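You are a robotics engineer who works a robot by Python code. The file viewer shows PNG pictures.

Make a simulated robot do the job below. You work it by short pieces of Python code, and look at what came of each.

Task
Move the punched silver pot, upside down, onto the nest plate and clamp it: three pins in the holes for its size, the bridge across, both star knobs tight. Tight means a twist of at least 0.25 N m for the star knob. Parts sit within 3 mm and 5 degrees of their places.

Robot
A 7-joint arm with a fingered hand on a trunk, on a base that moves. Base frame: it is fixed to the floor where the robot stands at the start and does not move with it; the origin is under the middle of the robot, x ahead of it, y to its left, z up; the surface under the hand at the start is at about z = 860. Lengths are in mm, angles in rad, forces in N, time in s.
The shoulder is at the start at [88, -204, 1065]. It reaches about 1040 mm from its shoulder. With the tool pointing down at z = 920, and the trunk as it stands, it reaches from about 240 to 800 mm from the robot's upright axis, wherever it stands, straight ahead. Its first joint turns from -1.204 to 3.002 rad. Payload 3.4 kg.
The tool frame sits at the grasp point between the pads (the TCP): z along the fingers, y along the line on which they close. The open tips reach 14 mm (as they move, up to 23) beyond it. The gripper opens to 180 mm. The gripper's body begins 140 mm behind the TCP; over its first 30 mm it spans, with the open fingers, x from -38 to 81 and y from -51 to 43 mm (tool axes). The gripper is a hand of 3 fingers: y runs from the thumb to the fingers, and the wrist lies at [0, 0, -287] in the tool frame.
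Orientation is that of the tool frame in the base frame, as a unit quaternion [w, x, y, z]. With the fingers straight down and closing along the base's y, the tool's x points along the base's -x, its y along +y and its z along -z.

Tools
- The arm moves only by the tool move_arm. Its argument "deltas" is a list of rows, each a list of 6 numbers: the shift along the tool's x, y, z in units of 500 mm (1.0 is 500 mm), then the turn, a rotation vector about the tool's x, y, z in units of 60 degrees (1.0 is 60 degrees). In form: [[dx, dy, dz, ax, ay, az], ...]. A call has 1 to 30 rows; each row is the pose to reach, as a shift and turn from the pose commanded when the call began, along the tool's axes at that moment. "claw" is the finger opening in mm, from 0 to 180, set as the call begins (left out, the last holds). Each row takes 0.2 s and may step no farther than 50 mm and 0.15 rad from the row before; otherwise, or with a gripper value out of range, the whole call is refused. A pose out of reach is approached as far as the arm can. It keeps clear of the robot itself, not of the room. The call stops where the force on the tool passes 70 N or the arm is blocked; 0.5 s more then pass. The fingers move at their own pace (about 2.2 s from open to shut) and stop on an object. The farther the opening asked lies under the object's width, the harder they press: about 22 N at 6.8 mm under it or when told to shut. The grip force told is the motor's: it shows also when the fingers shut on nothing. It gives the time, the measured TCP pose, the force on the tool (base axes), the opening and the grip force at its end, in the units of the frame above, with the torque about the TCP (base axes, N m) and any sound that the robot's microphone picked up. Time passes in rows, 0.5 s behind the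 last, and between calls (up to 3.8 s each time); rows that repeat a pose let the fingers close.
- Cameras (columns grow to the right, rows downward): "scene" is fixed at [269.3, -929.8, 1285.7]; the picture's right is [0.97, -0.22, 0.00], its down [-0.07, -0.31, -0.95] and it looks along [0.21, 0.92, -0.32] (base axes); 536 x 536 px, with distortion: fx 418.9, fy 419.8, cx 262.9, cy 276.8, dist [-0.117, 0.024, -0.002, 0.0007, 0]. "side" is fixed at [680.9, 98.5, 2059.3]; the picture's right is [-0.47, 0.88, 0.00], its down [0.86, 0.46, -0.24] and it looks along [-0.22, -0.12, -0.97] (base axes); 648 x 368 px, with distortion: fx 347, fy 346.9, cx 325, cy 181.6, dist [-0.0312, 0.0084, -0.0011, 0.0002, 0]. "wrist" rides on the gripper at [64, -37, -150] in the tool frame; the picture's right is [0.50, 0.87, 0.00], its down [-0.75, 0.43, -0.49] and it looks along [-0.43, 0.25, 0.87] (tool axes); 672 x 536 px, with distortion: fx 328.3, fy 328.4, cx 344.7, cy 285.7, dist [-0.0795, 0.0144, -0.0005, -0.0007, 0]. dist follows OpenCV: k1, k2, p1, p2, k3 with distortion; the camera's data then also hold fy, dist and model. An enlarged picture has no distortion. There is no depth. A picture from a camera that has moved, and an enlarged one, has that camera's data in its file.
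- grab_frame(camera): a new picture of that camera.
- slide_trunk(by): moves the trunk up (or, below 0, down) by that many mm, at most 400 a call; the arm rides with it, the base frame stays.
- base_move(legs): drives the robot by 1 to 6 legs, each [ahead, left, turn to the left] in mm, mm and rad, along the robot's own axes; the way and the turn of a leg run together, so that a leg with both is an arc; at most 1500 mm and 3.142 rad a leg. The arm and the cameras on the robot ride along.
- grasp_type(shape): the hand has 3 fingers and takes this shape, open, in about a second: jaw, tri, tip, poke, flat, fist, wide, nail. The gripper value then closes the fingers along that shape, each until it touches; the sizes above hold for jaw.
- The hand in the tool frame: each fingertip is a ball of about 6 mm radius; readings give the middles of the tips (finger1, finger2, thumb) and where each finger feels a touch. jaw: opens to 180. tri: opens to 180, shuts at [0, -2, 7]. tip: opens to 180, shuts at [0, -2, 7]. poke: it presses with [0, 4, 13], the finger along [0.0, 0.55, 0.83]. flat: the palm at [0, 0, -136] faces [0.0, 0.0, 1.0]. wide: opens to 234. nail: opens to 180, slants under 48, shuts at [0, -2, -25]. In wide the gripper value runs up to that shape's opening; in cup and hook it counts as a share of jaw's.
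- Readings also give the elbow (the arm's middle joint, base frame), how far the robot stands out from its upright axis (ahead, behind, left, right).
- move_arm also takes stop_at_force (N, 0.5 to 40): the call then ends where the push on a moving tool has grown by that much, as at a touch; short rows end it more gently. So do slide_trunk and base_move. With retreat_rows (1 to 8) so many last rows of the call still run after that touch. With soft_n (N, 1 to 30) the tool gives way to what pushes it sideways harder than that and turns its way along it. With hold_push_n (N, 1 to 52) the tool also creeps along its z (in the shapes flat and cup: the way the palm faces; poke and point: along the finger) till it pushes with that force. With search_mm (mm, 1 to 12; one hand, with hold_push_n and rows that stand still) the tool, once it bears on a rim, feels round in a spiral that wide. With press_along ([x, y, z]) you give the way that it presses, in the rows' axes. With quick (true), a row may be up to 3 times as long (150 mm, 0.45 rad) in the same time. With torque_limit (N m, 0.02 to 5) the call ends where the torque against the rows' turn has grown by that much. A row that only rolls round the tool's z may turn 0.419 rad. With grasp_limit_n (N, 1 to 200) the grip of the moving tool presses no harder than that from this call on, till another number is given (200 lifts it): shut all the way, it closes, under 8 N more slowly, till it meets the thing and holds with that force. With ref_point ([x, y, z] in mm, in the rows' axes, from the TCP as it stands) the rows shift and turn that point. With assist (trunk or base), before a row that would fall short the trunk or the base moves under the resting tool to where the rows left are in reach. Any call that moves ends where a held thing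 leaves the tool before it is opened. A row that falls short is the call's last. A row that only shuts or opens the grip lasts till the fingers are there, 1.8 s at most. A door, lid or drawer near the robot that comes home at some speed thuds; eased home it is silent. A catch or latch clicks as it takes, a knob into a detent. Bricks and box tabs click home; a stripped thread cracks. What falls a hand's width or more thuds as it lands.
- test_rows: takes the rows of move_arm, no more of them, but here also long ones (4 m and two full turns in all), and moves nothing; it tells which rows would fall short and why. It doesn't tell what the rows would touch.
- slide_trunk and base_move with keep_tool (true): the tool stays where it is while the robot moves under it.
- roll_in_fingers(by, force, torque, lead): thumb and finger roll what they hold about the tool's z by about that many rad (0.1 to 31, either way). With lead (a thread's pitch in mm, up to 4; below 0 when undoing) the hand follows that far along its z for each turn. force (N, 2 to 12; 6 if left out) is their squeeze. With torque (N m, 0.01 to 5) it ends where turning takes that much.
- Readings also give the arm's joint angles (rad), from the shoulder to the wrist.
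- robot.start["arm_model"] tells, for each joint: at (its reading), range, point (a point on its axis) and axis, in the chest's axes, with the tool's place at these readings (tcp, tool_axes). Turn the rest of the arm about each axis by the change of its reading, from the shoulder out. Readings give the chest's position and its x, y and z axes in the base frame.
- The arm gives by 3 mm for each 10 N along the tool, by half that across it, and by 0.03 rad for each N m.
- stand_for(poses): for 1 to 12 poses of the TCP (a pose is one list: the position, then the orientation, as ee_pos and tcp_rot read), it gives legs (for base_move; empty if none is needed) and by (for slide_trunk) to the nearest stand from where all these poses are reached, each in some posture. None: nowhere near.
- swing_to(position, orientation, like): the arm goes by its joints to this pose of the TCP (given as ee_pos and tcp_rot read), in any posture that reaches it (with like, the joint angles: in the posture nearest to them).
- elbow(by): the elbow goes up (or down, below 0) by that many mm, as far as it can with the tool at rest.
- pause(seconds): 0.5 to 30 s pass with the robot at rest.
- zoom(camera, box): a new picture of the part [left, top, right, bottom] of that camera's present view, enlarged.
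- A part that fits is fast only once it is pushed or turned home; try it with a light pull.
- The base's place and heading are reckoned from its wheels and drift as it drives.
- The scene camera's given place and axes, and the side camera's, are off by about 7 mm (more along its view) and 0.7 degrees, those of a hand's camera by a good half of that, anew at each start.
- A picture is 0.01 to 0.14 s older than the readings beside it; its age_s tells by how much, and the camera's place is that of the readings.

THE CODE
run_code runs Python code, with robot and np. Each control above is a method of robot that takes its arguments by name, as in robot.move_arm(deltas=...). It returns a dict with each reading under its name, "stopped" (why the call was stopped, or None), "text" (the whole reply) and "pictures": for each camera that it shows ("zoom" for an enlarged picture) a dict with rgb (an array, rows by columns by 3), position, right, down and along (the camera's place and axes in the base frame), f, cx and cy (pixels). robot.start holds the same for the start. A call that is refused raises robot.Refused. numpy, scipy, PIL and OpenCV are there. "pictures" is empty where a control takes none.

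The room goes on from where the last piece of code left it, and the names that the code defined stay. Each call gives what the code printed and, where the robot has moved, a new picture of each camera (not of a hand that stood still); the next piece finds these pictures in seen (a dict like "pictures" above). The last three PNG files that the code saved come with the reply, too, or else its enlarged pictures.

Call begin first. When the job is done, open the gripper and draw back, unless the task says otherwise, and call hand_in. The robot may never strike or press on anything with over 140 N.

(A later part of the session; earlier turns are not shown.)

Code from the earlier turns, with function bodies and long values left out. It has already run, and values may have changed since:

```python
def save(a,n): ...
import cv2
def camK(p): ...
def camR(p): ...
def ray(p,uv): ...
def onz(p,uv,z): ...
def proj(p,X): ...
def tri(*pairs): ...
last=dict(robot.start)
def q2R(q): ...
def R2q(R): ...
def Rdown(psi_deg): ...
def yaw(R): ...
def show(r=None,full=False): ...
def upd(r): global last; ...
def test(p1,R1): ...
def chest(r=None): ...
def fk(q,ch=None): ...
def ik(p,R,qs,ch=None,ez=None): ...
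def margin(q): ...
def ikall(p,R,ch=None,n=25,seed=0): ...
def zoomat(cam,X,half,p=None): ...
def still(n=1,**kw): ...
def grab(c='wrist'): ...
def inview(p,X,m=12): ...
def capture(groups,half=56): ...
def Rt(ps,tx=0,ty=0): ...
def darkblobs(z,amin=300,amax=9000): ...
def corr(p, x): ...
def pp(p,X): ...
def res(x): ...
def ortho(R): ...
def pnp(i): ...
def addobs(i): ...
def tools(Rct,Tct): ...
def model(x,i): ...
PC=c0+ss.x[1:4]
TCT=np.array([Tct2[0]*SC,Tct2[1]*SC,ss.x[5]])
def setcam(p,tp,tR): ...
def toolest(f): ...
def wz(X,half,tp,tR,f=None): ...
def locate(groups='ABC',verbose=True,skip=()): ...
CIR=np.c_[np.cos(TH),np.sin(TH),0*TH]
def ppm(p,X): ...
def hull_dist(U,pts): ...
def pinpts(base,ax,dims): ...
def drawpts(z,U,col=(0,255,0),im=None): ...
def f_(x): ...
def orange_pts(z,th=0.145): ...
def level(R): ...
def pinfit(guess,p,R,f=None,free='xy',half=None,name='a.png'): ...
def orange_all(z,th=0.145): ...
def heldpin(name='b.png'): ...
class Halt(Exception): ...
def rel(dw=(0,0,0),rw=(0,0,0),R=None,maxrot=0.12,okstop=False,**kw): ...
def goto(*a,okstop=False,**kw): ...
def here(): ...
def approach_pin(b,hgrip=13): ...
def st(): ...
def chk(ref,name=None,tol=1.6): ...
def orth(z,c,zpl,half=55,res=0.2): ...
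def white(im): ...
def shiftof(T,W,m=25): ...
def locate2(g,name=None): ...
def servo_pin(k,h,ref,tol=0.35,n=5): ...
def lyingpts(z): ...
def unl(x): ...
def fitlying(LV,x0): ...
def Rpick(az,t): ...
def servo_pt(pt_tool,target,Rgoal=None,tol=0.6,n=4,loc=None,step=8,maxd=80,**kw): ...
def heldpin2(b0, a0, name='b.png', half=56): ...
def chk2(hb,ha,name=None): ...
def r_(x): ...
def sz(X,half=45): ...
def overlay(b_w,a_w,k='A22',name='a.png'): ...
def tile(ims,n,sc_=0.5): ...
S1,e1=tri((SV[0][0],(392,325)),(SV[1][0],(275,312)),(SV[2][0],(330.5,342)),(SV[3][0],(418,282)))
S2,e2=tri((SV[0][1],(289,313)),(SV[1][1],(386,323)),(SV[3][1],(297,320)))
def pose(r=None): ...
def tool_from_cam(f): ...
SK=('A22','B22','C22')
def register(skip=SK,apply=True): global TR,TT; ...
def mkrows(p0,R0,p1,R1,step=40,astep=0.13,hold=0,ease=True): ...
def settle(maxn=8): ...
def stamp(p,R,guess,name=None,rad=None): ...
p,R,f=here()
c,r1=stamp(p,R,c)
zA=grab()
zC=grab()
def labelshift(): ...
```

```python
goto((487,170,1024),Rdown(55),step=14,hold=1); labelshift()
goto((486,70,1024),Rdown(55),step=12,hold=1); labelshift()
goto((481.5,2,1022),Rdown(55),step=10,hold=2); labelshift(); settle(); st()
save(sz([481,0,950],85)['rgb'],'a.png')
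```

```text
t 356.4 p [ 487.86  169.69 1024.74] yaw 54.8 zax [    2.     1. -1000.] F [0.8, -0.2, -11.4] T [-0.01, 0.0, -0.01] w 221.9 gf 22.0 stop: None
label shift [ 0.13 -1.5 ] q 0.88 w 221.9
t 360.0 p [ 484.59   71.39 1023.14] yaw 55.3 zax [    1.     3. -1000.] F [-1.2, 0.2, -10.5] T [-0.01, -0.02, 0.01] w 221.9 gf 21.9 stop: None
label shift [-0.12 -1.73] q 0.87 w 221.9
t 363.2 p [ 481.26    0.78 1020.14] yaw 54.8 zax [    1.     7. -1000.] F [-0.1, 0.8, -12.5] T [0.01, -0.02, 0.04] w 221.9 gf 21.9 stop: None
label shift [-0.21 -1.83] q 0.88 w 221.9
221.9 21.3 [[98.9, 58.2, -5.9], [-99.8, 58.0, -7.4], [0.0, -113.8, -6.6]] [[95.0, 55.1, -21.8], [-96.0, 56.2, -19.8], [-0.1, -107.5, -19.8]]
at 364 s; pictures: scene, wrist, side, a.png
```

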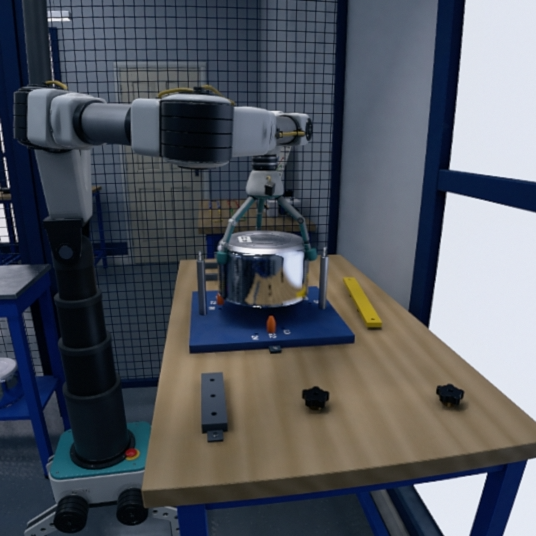

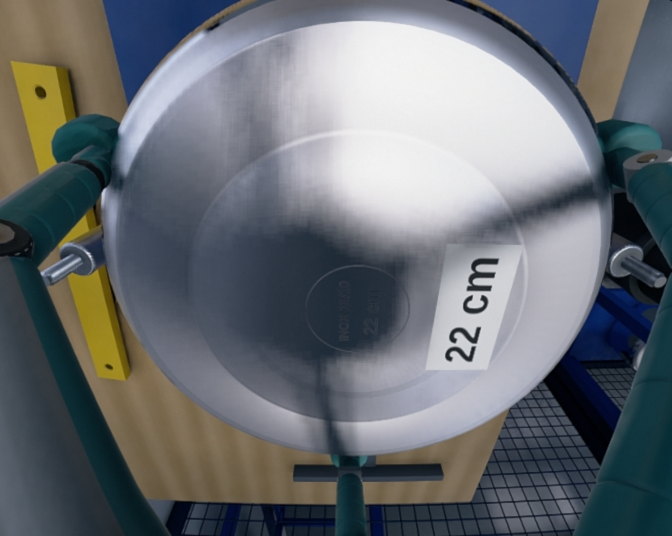

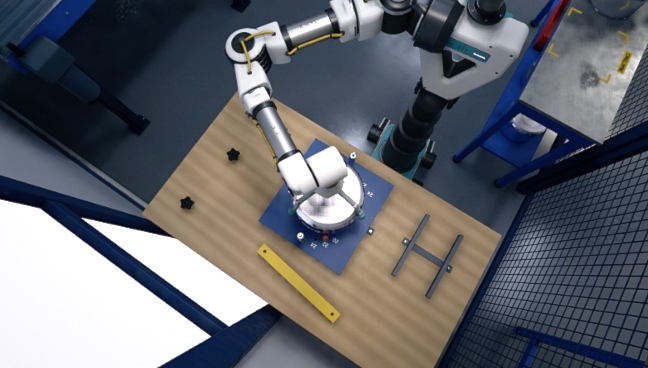

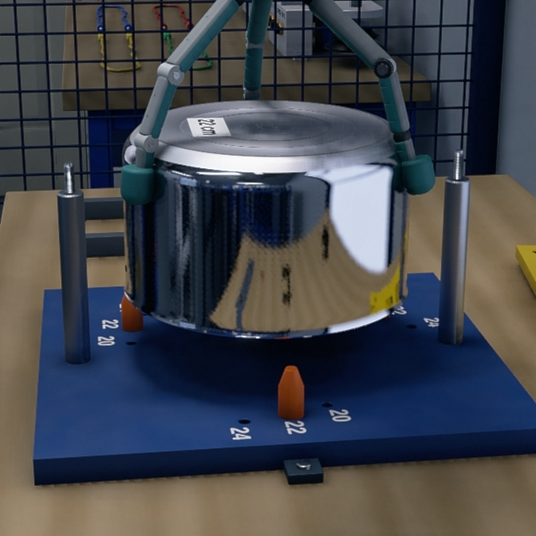

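```python
p,R,f=here(); zs1=wz(S1,56,p,R,f); zs2=wz(S2,56,p,R,f)
save(np.hstack([drawpts(zs1,ppm(zs1,CIR*2.8+S1)[::3]),drawpts(zs2,ppm(zs2,CIR*2.8+S2)[::3])]),'a.png')
c,r1=stamp(p,R,[p[0]-1.5,p[1],p[2]+41.5],'b.png'); print(p,R[:,2])
z=sz([481,0,950],85)
im=drawpts(z,ppm(z,CIR*110.5+[c[0],c[1],c[2]-130.5])); save(im,'c.png')
```

```text
stamp [ 480.46    0.18 1062.36] r 20.75 score -4.6
[ 482.03    0.97 1020.86] [ 0.    0.01 -1.  ]
at 364 s; pictures: a.png, b.png, c.png
```

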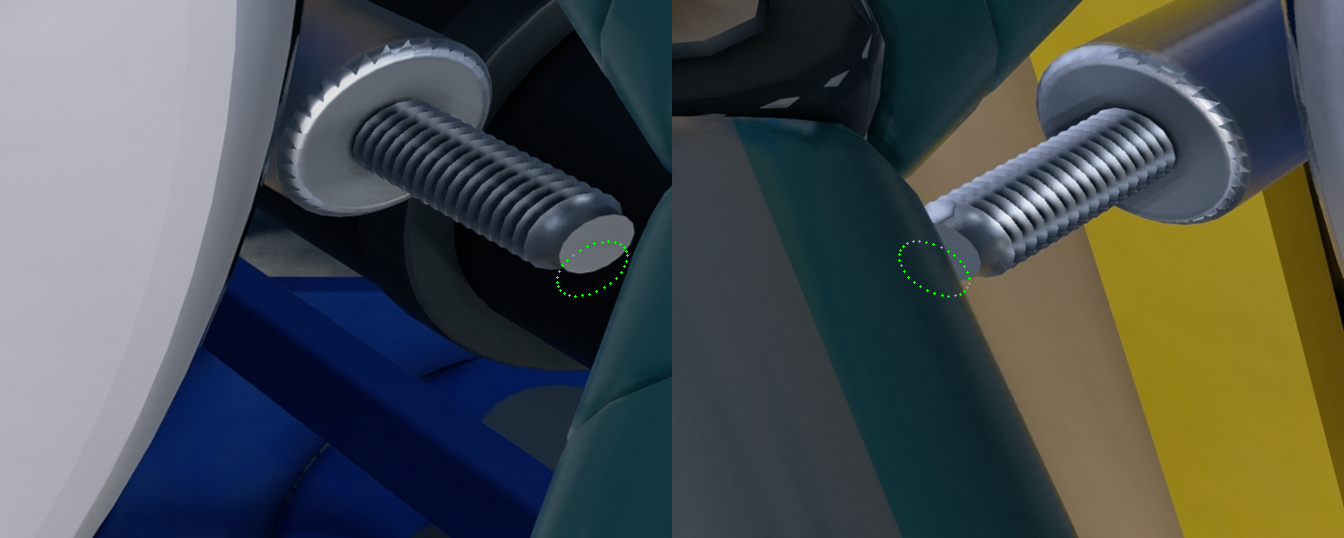

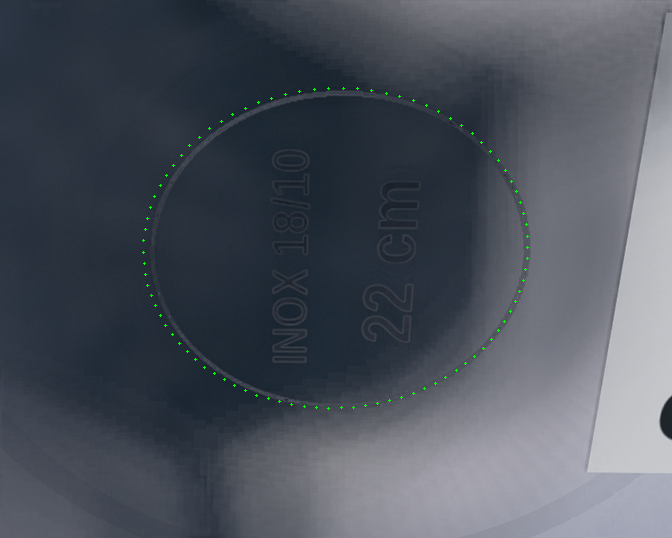

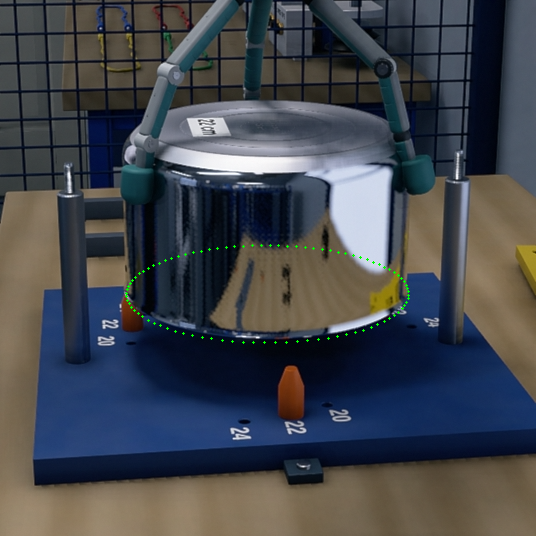

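```python
rel([0.3,0,-22],step=3,hold=3,stop_at_force=4,okstop=True); print(last.get('mean force'))
save(sz([481,0,900],75)['rgb'],'a.png')
if not last['stopped']:
    rel([0,0,-20],step=2,hold=3,stop_at_force=4,okstop=True); print(last.get('mean force'))
    save(sz([481,0,900],75)['rgb'],'b.png'); labelshift()
```

```text
t 367.2 p [483.25   1.48 999.24] yaw 54.8 zax [    1.     7. -1000.] F [0.5, 0.5, -10.8] T [-0.04, 0.0, 0.0] w 221.9 gf 21.9 stop: None
[-0.18, 0.01, -11.11]
t 370.4 p [483.76   0.48 979.84] yaw 54.8 zax [    1.     7. -1000.] F [-0.4, -0.3, -11.2] T [-0.03, 0.01, -0.02] w 221.9 gf 21.8 stop: None
[0.09, 0.02, -10.77]
label shift [ 0.35 -1.39] q 0.86 w 221.9
at 370 s; pictures: scene, wrist, side, a.png, b.png
```

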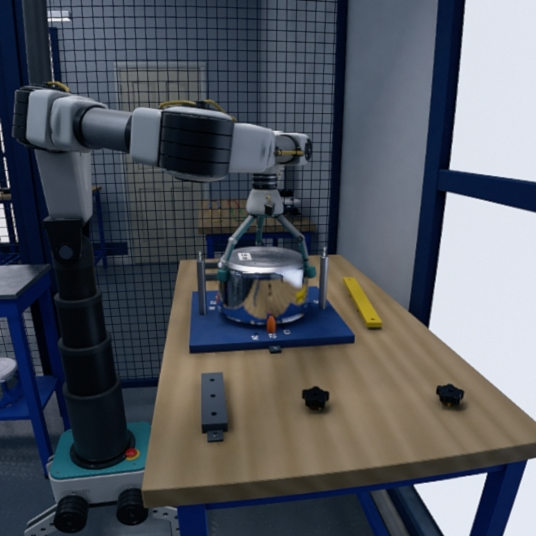

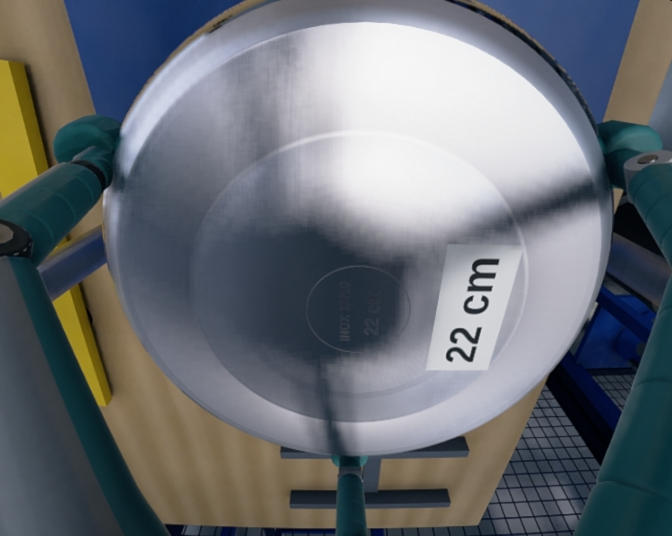

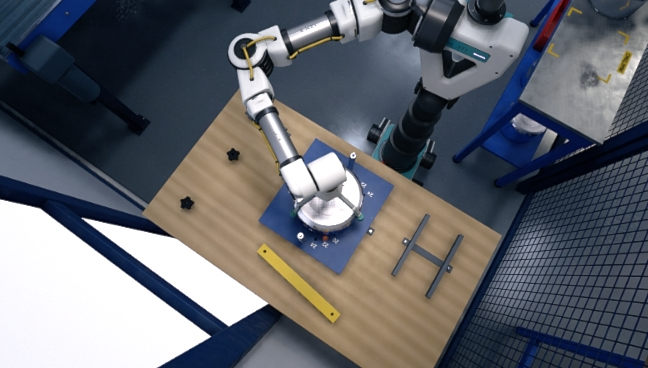

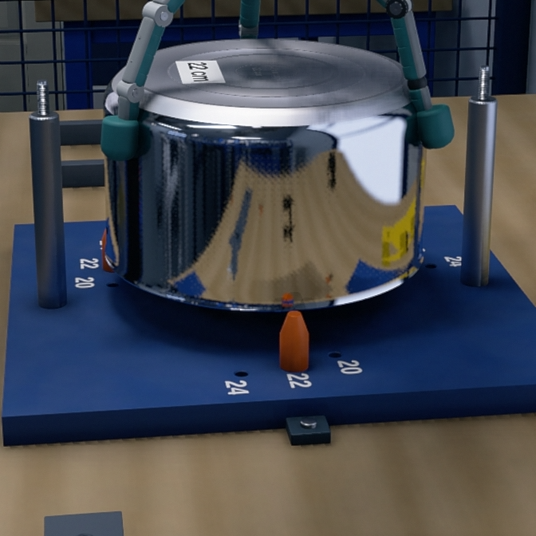

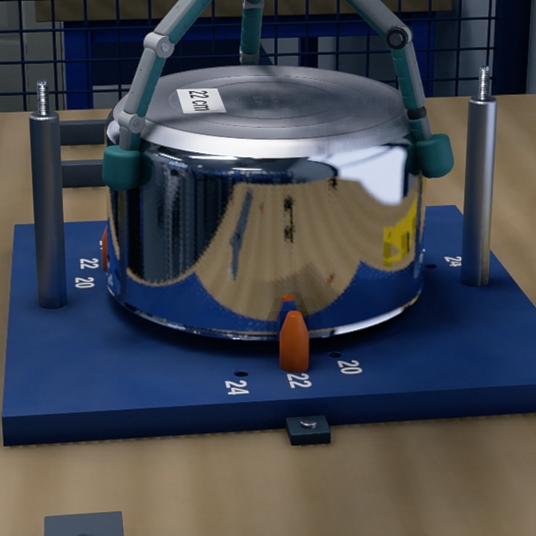

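```python
rel([-1.0,0.3,-20],step=1.5,hold=0,stop_at_force=9,okstop=True)
upd(robot.pause(seconds=1)); show(); print(last.get('mean force'))
save(sz([481,0,900],75)['rgb'],'a.png')
```

```text
t 373.7 p [480.46   0.68 968.64] yaw 54.9 zax [    8.     2. -1000.] F [1.1, 0.2, -8.4] T [-0.16, -0.21, 0.0] w 221.9 gf 21.7 stop: stopped in row 14: the force on the tool changed by as much as was asked; the commanded pose now lies on the row's line, as far along as the tool got
t 374.7 p [480.36   0.78 968.64] yaw 54.8 zax [    6.     1. -1000.] F [0.6, -0.9, -8.4] T [-0.12, -0.3, -0.03] w 221.9 gf 22.2 stop: None
[0.43, -0.34, -8.09]
at 375 s; pictures: scene, wrist, side, a.png
```

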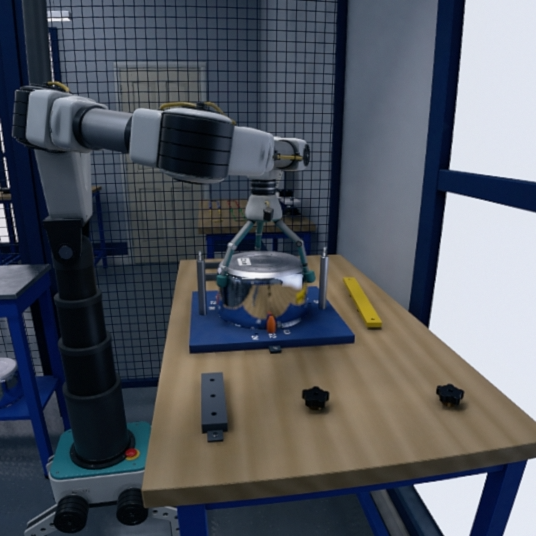

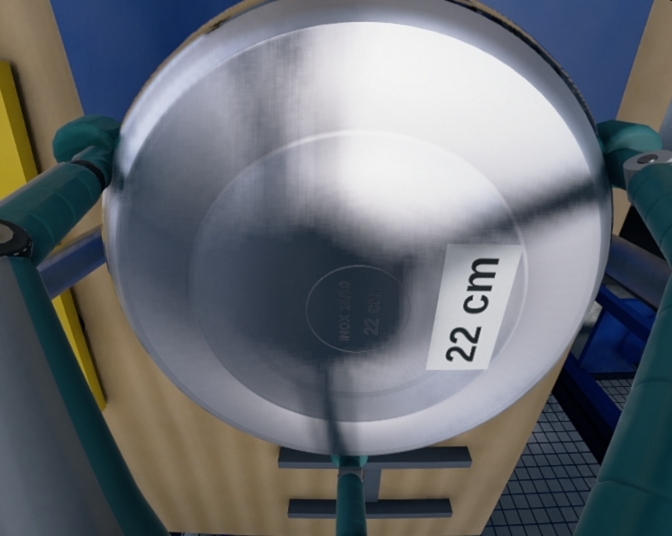

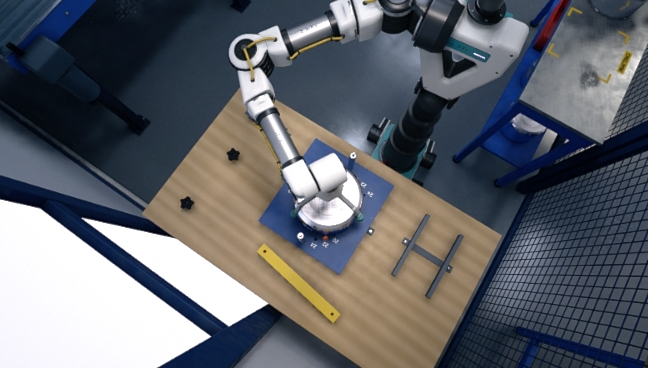

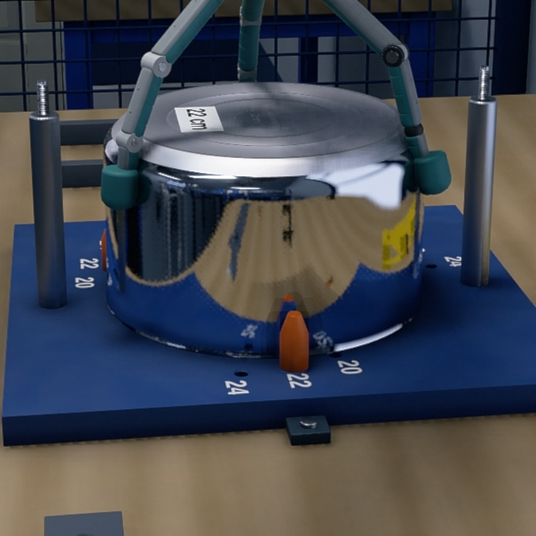

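```python
rel([0,0,-3],step=1,hold=4); print(last.get('mean force'))
if last['mean force'][2]<-3.5: rel([0,0,-1.5],step=1,hold=4); print(last.get('mean force'))
still(4,claw=234); show(); st()
rel([0,0,40],step=5,hold=0,stop_at_force=5); rel([0,0,75],step=15); settle()
p,R,f=locate(skip=SK+('A20','B20','C20')); c,r1=stamp(p,R,[481,1.6,1009],'b.png')
save(sz([481,0,930],75)['rgb'],'a.png')
```

```text
t 376.9 p [480.46   0.88 968.14] yaw 54.8 zax [    6.     1. -1000.] F [0.7, -1.7, 0.5] T [-0.17, -0.27, -0.02] w 221.9 gf 21.8 stop: None
[1.04, -1.45, -0.69]
t 379.7 p [481.06   0.98 967.34] yaw 54.8 zax [    5.     3. -1000.] F [0.2, 0.3, -0.8] T [0.03, -0.01, -0.01] w 232.3 gf 0.1 stop: None
232.3 0.1 [[105.4, 62.1, -9.0], [-107.0, 62.2, -9.6], [0.4, -124.1, -8.8]] None
t 381.9 p [ 482.15    1.58 1003.04] yaw 54.6 zax [   -2.     4. -1000.] F [0.8, 0.5, 0.4] T [-0.02, 0.06, -0.02] w 232.3 gf 0.1 stop: None
t 384.1 p [ 480.56    0.28 1077.34] yaw 54.8 zax [   -5.     4. -1000.] F [-0.5, -0.2, 0.7] T [0.0, 0.01, 0.02] w 232.3 gf 0.1 stop: None
locate 0 [] rms 0.00 [ 481.51    1.04 1077.79] zax [  -3.91    4.28 -999.98] yaw 54.8 d [0. 0. 0.]
stamp [ 478.34    1.32 1009.  ] r 20.37 score -22.7
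at 385 s; pictures: scene, wrist, side, b.png, a.png
```

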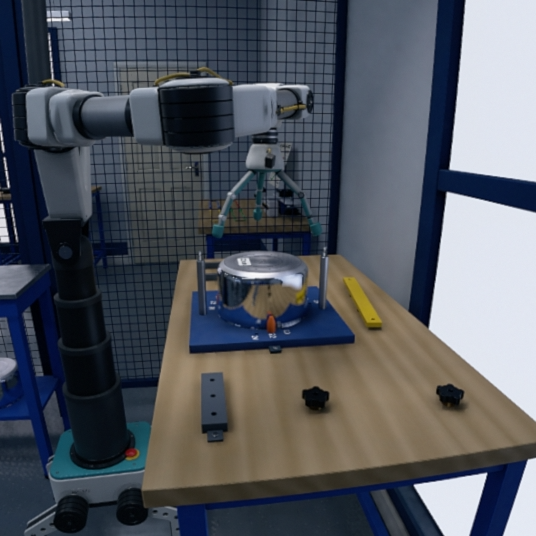

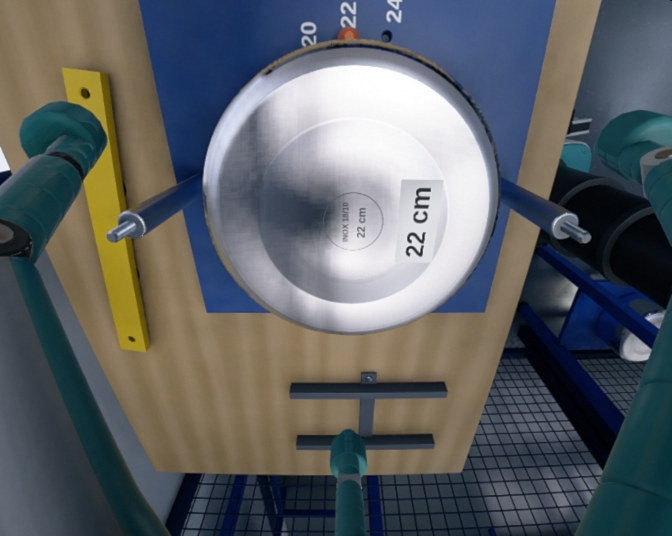

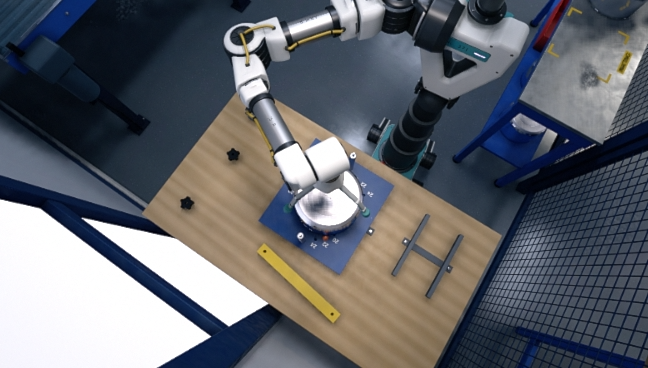

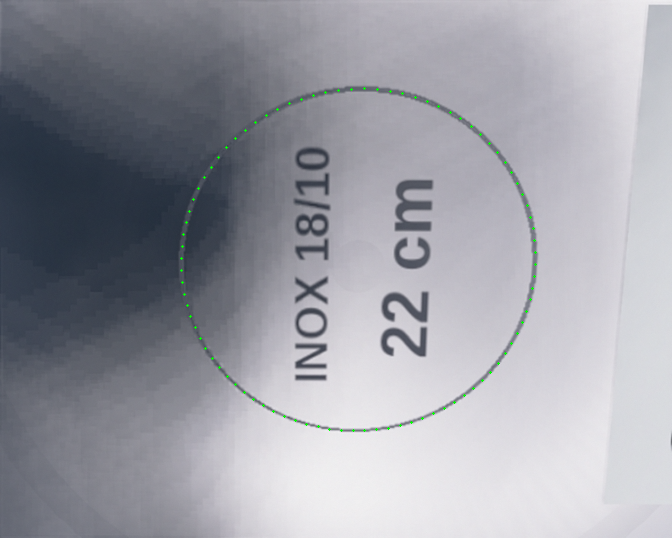

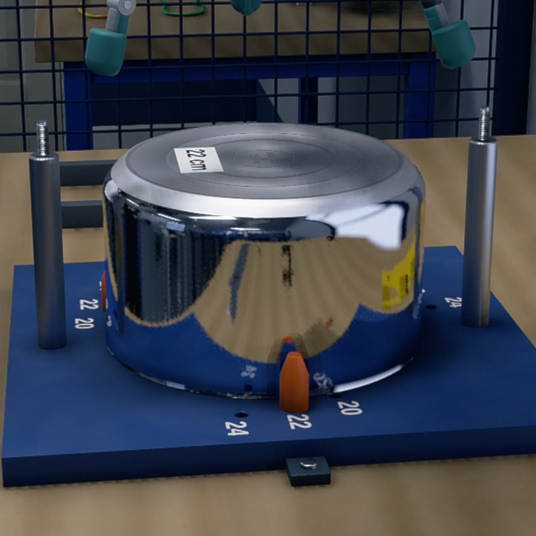

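```python
from scipy.optimize import minimize
def fit_disc(z,C,r,rng=4,step=0.25,Rm=None,sig=1.0,sign=None):
    g=cv2.GaussianBlur(z['rgb'].astype(np.float32),(0,0),sig)
    Rm=np.eye(3) if Rm is None else Rm; cir=CIR@Rm.T
    dpx=np.linalg.norm(z['position']-C)/z['f']*1.8
    def samp(U): U=U.astype(np.float32); return cv2.remap(g,U[None,:,0],U[None,:,1],cv2.INTER_LINEAR)[0]
    def score(d):
        c=C+Rm@np.array([d[0],d[1],0]); a=samp(ppm(z,cir*(r-dpx)+c)); b=samp(ppm(z,cir*(r+dpx)+c))
        df=np.abs(a-b).sum(1) if sign is None else np.clip(sign*(a-b).sum(1),0,None)
        return -float(np.mean(np.sqrt(df+1)))
    G_=np.arange(-rng,rng+.01,step); best=min((score((x,y)),x,y) for x in G_ for y in G_)
    m=minimize(score,best[1:],method='Nelder-Mead',options={'initial_simplex':np.array(best[1:])+np.r_[np.zeros((1,2)),np.eye(2)*0.12],'xatol':0.02})
    return C+Rm@np.array([*m.x,0]),-m.fun
def studs(p,R,f,name=None,which=(0,1)):
    out=[];ims=[]
    for i in which:
        Sx=(S1,S2)[i]; z=wz(Sx,56,p,R,f); c,sc_=fit_disc(z,Sx,2.85); out.append(c); print(' stud',i+1,c-Sx,'score %.1f'%sc_)
        ims.append(drawpts(z,ppm(z,CIR*2.85+c)[::3]))
    if name: save(np.hstack(ims),name)
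    return out
s1,s2=studs(p,R,f,'a.png'); print('pot rel. to stud middle',c-(s1+s2)/2)
goto((481,1,1085),Rdown(235),step=25,astep=0.12); settle()
p,R,f=here(); c2,r2=stamp(p,R,[481,1.6,1009]); s1,s2=studs(p,R,f,'b.png'); print('pot rel. to stud middle',c2-(s1+s2)/2)
```

```text
stud 1 [ 0.34 -2.07  0.  ] score 15.4
 stud 2 [-1.12 -1.56  0.  ] score 10.1
pot rel. to stud middle [ -2.28   1.51 -29.78]
t 391.1 p [ 485.65    2.69 1082.54] yaw -39.4 zax [  -10.    14. -1000.] F [0.3, 0.7, 0.0] T [0.03, 0.0, -0.06] w 232.3 gf 0.0 stop: None
stamp [ 478.36    4.   1009.  ] r 20.36 score -29.3
 stud 1 [-4. -4.  0.] score 1.0
 stud 2 [-1.23  0.44  0.  ] score 10.1
pot rel. to stud middle [ -0.04   4.16 -29.78]
at 392 s; pictures: scene, wrist, side, a.png, b.png
```

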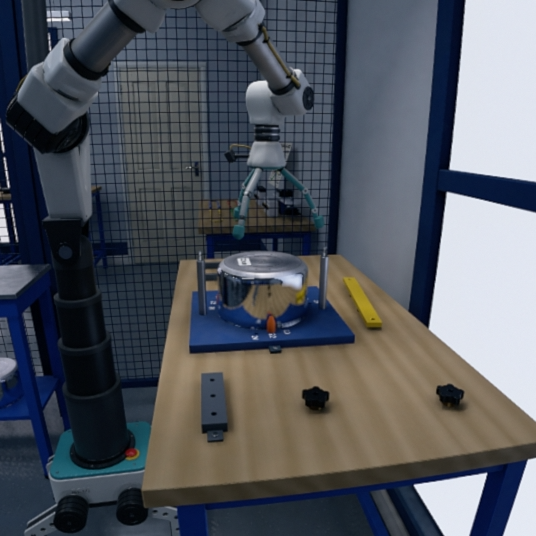

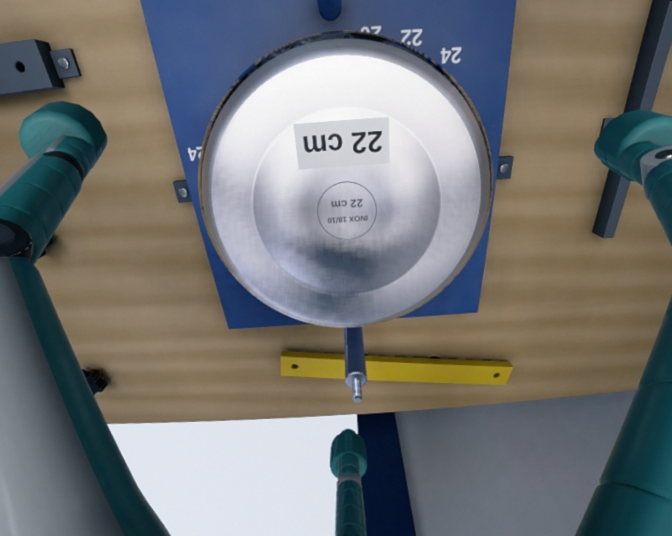

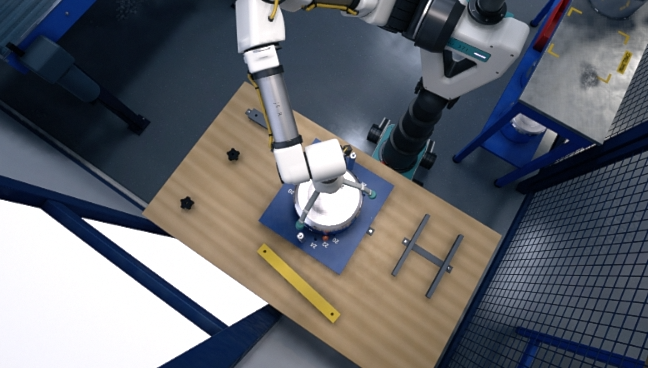

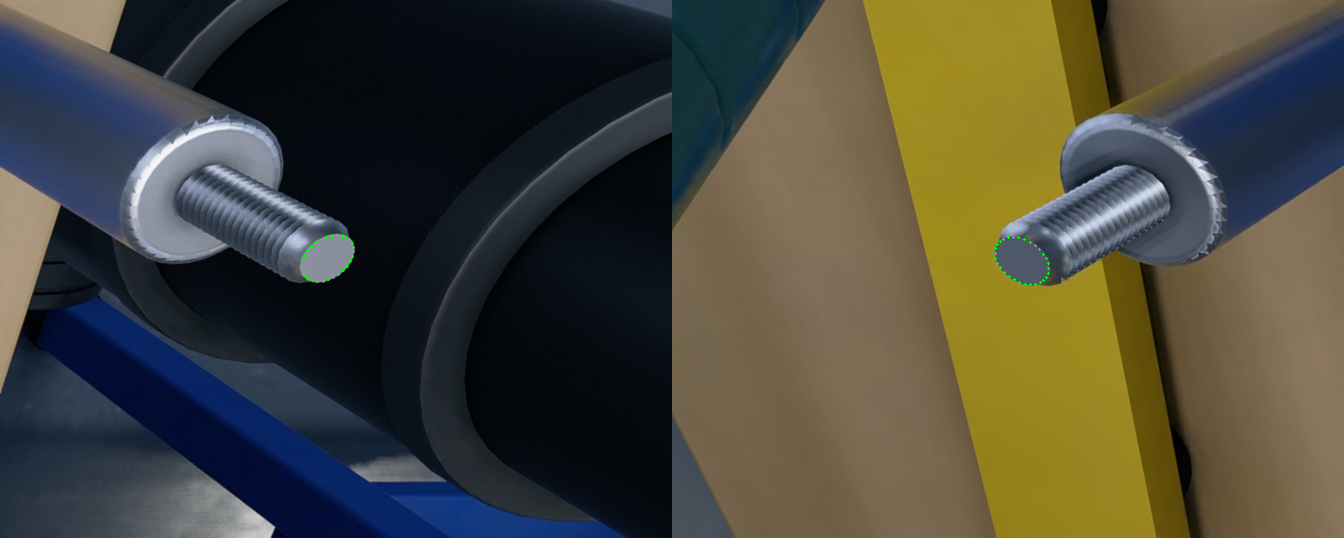

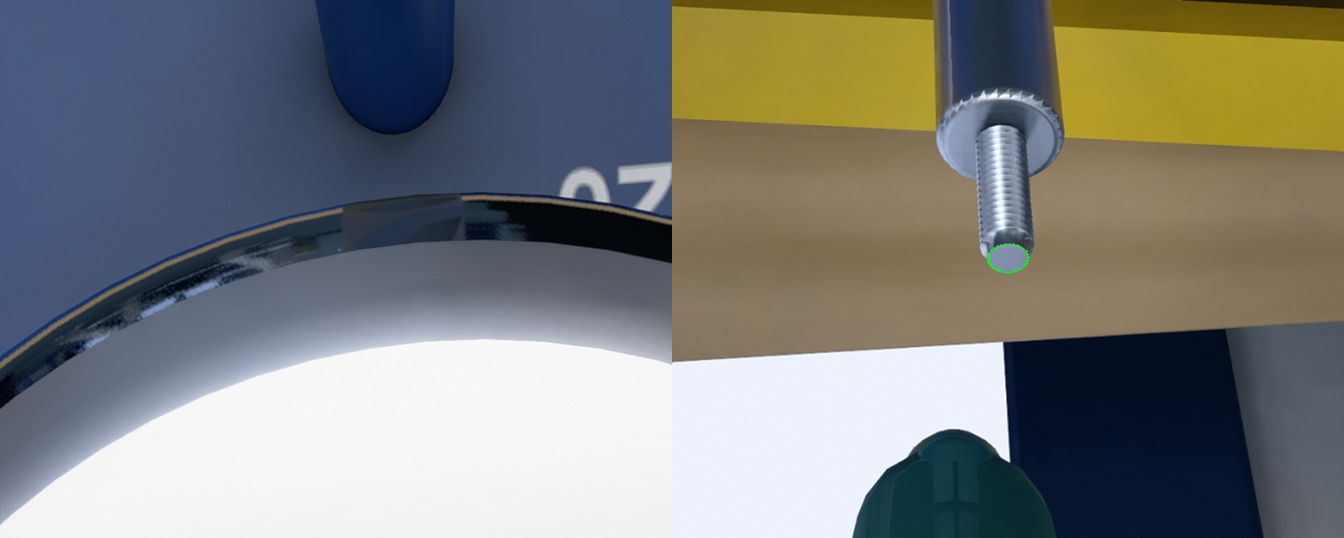

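```python
print(last['joint angles'],last['elbow'])
goto((481,0,1110),Rdown(55),step=25,astep=0.12); print(last['joint angles'],last['elbow'])
upd(robot.grasp_type(shape='jaw'))
def cam_over(X,zt,ps):
    R=Rdown(ps); o=R@TCT; return np.array([X[0]-o[0],X[1]-o[1],zt]),R
goto(*cam_over(PC,1110,55),step=20,claw=20); settle(); print(last['joint angles'],last['elbow'])
p,R,f=here(); c,r2=stamp(p,R,[479,2.6,1008],'b.png'); s1,s2=studs(p,R,f,'a.png'); print('pot rel. to stud middle',c-(s1+s2)/2)
```

```text
[2.342, 0.602, -2.55, 1.84, -1.002, 1.025, 3.018] [285.1, -242.5, 1542.1]
t 397.3 p [ 479.56   -0.53 1111.14] yaw 54.6 zax [    4.     0. -1000.] F [-0.7, -0.1, 1.4] T [-0.02, 0.01, -0.02] w 232.3 gf 0.0 stop: None
[2.07, 0.803, -2.046, 1.834, -1.279, 1.388, 1.543] [292.7, -297.3, 1455.4]
t 401.0 p [ 484.79   72.29 1110.94] yaw 54.9 zax [   -6.    -1. -1000.] F [-0.2, 0.1, 0.2] T [-0.02, 0.02, -0.01] w 18.6 gf 0.2 stop: None
[2.032, 0.621, -2.012, 1.772, -1.237, 1.354, 1.641] [330.9, -238.5, 1468.5]
stamp [ 478.48    2.94 1008.  ] r 20.44 score -16.4
 stud 1 [ 0.63 -0.73  0.  ] score 16.7
 stud 2 [-1.22 -0.92  0.  ] score 11.4
pot rel. to stud middle [ -2.23   2.13 -30.78]
at 402 s; pictures: scene, wrist, side, b.png, a.png
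```

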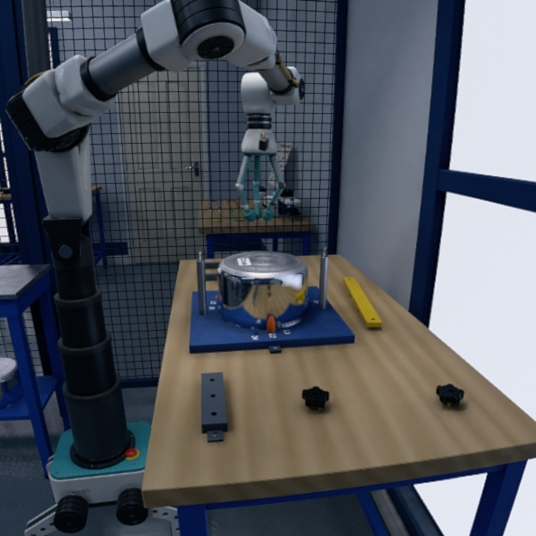

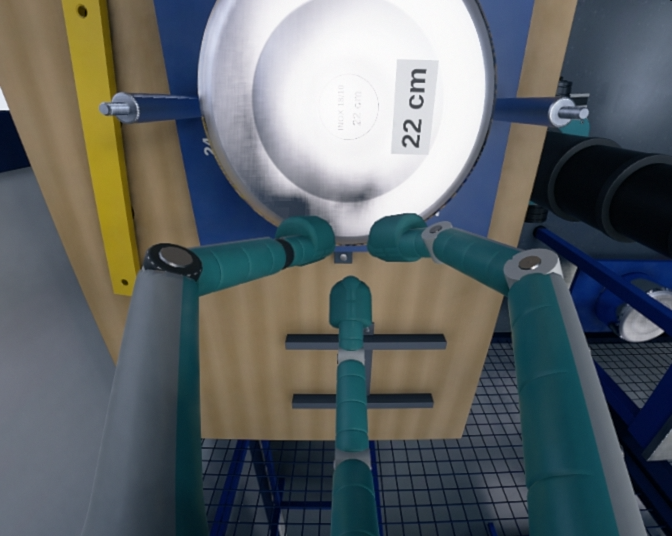

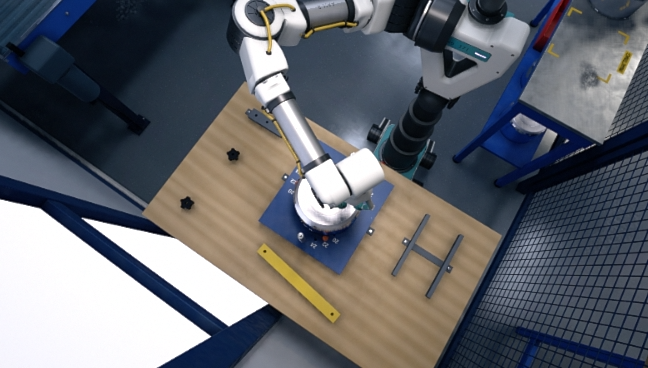

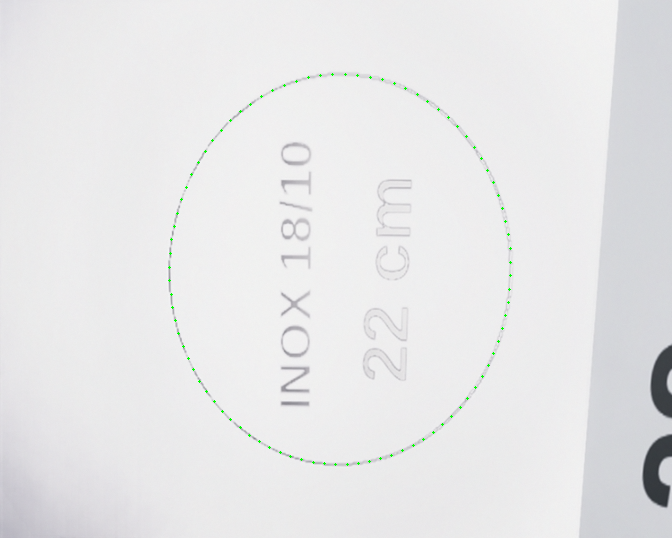

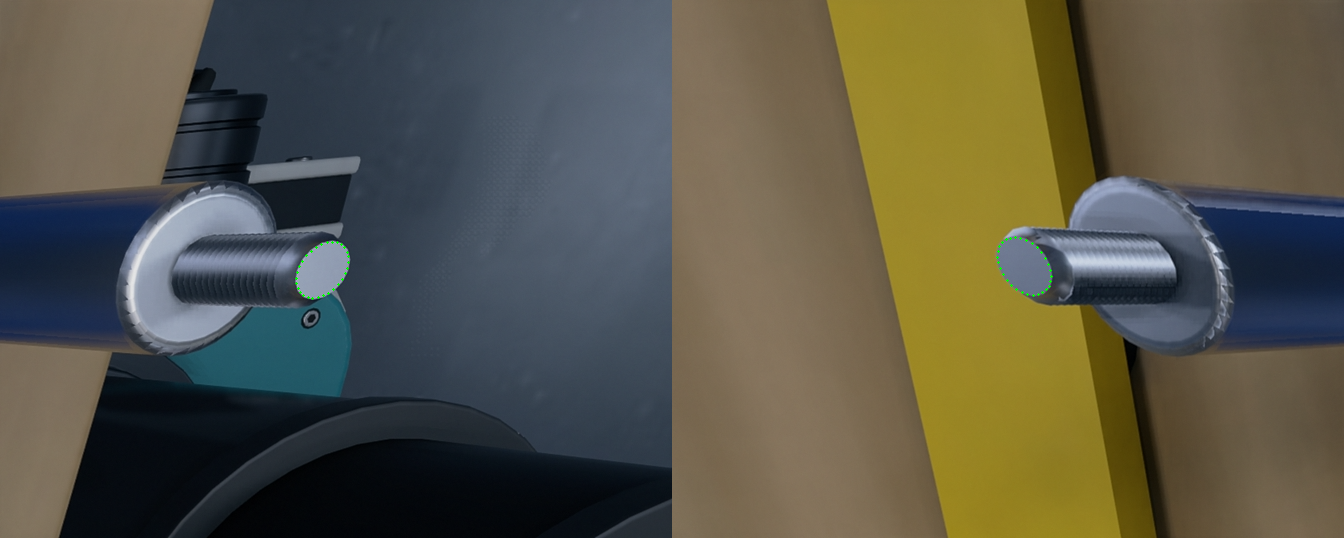

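```python
off=(c-(s1+s2)/2)[:2]; MID=(S1+S2)/2
upd(robot.grasp_type(shape='wide'))
goto((MID[0]+off[0],MID[1]+off[1],1070),Rdown(106),step=20,astep=0.1); settle()
p,R,f=here(); c,r2=stamp(p,R,[479,2.6,1008])
rel([c[0]-p[0],c[1]-p[1],1015-p[2]],level(R),R,step=12)
rel([0,0,-47],step=4,stop_at_force=4); st()
def scz(): return sz([470,0,1009])
zl0=scz(); save(zl0['rgb'],'a.png'); print(ppm(zl0,np.array([[435,0,1008.],[435+0.72,-0.69,1008]])))
```

```text
t 406.7 p [ 478.55    3.67 1069.64] yaw 106.1 zax [    3.    -2. -1000.] F [1.0, 1.1, 0.0] T [-0.03, 0.05, -0.03] w 233.5 gf 0.0 stop: None
stamp [ 479.04    2.77 1008.  ] r 20.47 score -19.6
t 409.9 p [ 478.25    3.27 1015.74] yaw 105.8 zax [    2.    -4. -1000.] F [0.5, 0.4, 0.8] T [0.01, 0.01, 0.02] w 233.5 gf 0.1 stop: None
t 412.9 p [479.55   2.17 966.94] yaw 105.8 zax [    2.    -4. -1000.] F [0.3, 0.4, 0.5] T [0.0, 0.0, 0.03] w 233.5 gf 0.0 stop: None
233.5 0.0 [[105.7, 61.8, -9.3], [-107.3, 62.4, -10.1], [-0.5, -124.7, -9.9]] None
[[182.69 275.68]
 [184.78 276.03]]
at 413 s; pictures: scene, wrist, side, a.png
```

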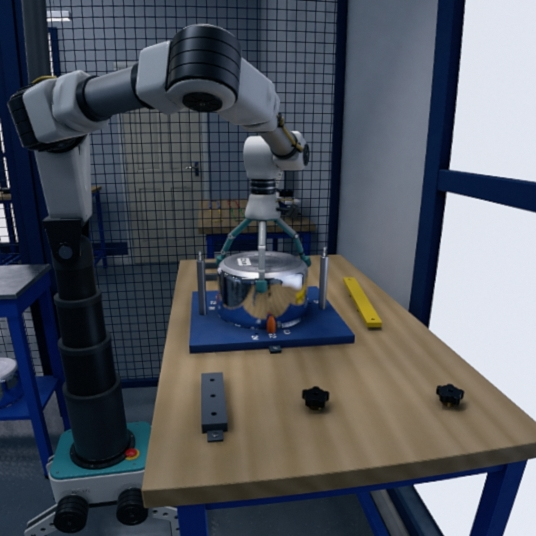

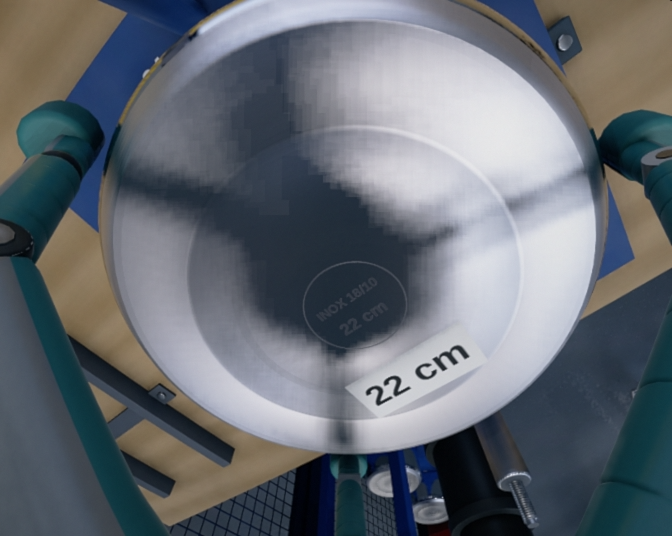

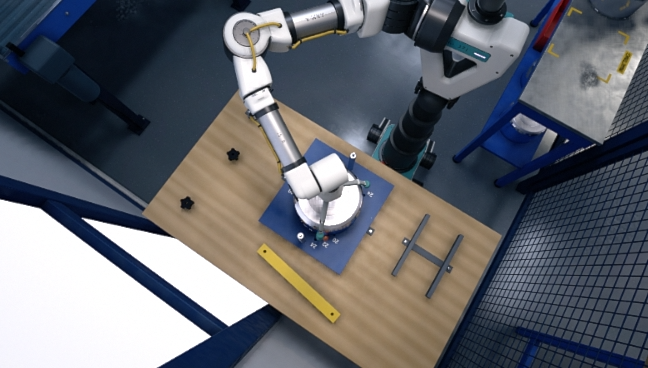

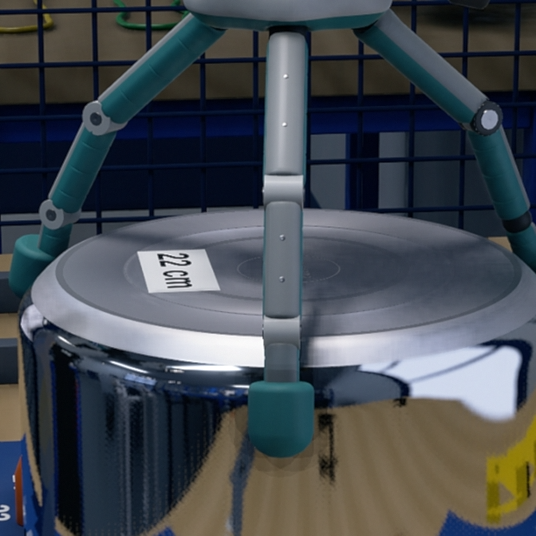

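```python
def potmove():
    g=cv2.cvtColor(scz()['rgb'],cv2.COLOR_RGB2GRAY).astype(np.float32); T=cv2.cvtColor(zl0['rgb'],cv2.COLOR_RGB2GRAY).astype(np.float32)[246:297,135:222]
    r=cv2.matchTemplate(g[231:312,120:237],T,cv2.TM_CCOEFF_NORMED); j,i=np.unravel_index(r.argmax(),r.shape)
    sub=lambda a,b,c:0.5*(a-c)/(a-2*b+c)
    return np.array([i-15+sub(*r[j,i-1:i+2]),j-15+sub(*r[j-1:j+2,i])])
u=np.array([0.72,-0.69,0]); tot=0
for i in range(16):
    d=3 if i==0 else 1.0
    rel(u*d,step=1,hold=2,verbose=False); tot+=d; m=potmove()
    print(tot,'pot moved %.2f'%(m[0]/2.09),m,last.get('mean force'),last.get('touch'))
    if m[0]/2.09>2.3 or np.linalg.norm(last['wrist_force'])>12: break
rel(-u*4,step=1.5); print(potmove()/2.09, last.get('touch'))
```

```text
3 pot moved 0.00 [ 0.01 -0.01] [0.25, 0.06, 0.18] None
4.0 pot moved 0.01 [ 0.01 -0.  ] [-0.07, -0.23, -0.18] None
5.0 pot moved 0.01 [ 0.02 -0.01] [-0.16, 0.39, -0.03] None
6.0 pot moved 0.01 [ 0.03 -0.01] [-0.35, 0.2, 0.23] None
7.0 pot moved 0.01 [ 0.02 -0.01] [-0.02, 0.33, -0.15] [None, [-100.7, 58.4, -20.2], None]
8.0 pot moved 0.01 [ 0.03 -0.  ] [-0.83, 1.05, 0.16] [None, [-100.1, 58.7, -19.6], None]
9.0 pot moved 0.01 [ 0.02 -0.  ] [-1.16, 1.93, 0.1] [None, [-100.4, 59.2, -19.8], None]
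10.0 pot moved 1.91 [3.99 0.88] [-2.22, 2.2, -0.08] [None, [-101.4, 59.0, -19.9], None]
11.0 pot moved 1.91 [3.99 0.88] [-2.49, 2.38, 0.11] [None, [-101.6, 59.2, -19.5], None]
12.0 pot moved 2.70 [5.64 1.27] [-2.11, 2.4, 0.36] [None, [-102.2, 59.5, -20.0], None]
t 422.5 p [485.17  -3.21 968.44] yaw 105.8 zax [    2.    -4. -1000.] F [-0.2, 0.4, 0.0] T [0.01, 0.0, -0.01] w 233.1 gf 0.1 stop: None
[2.69 0.61] None
at 423 s; pictures: scene, wrist, side, 966_zoom.png, 968_zoom.png, 970_zoom.png
```

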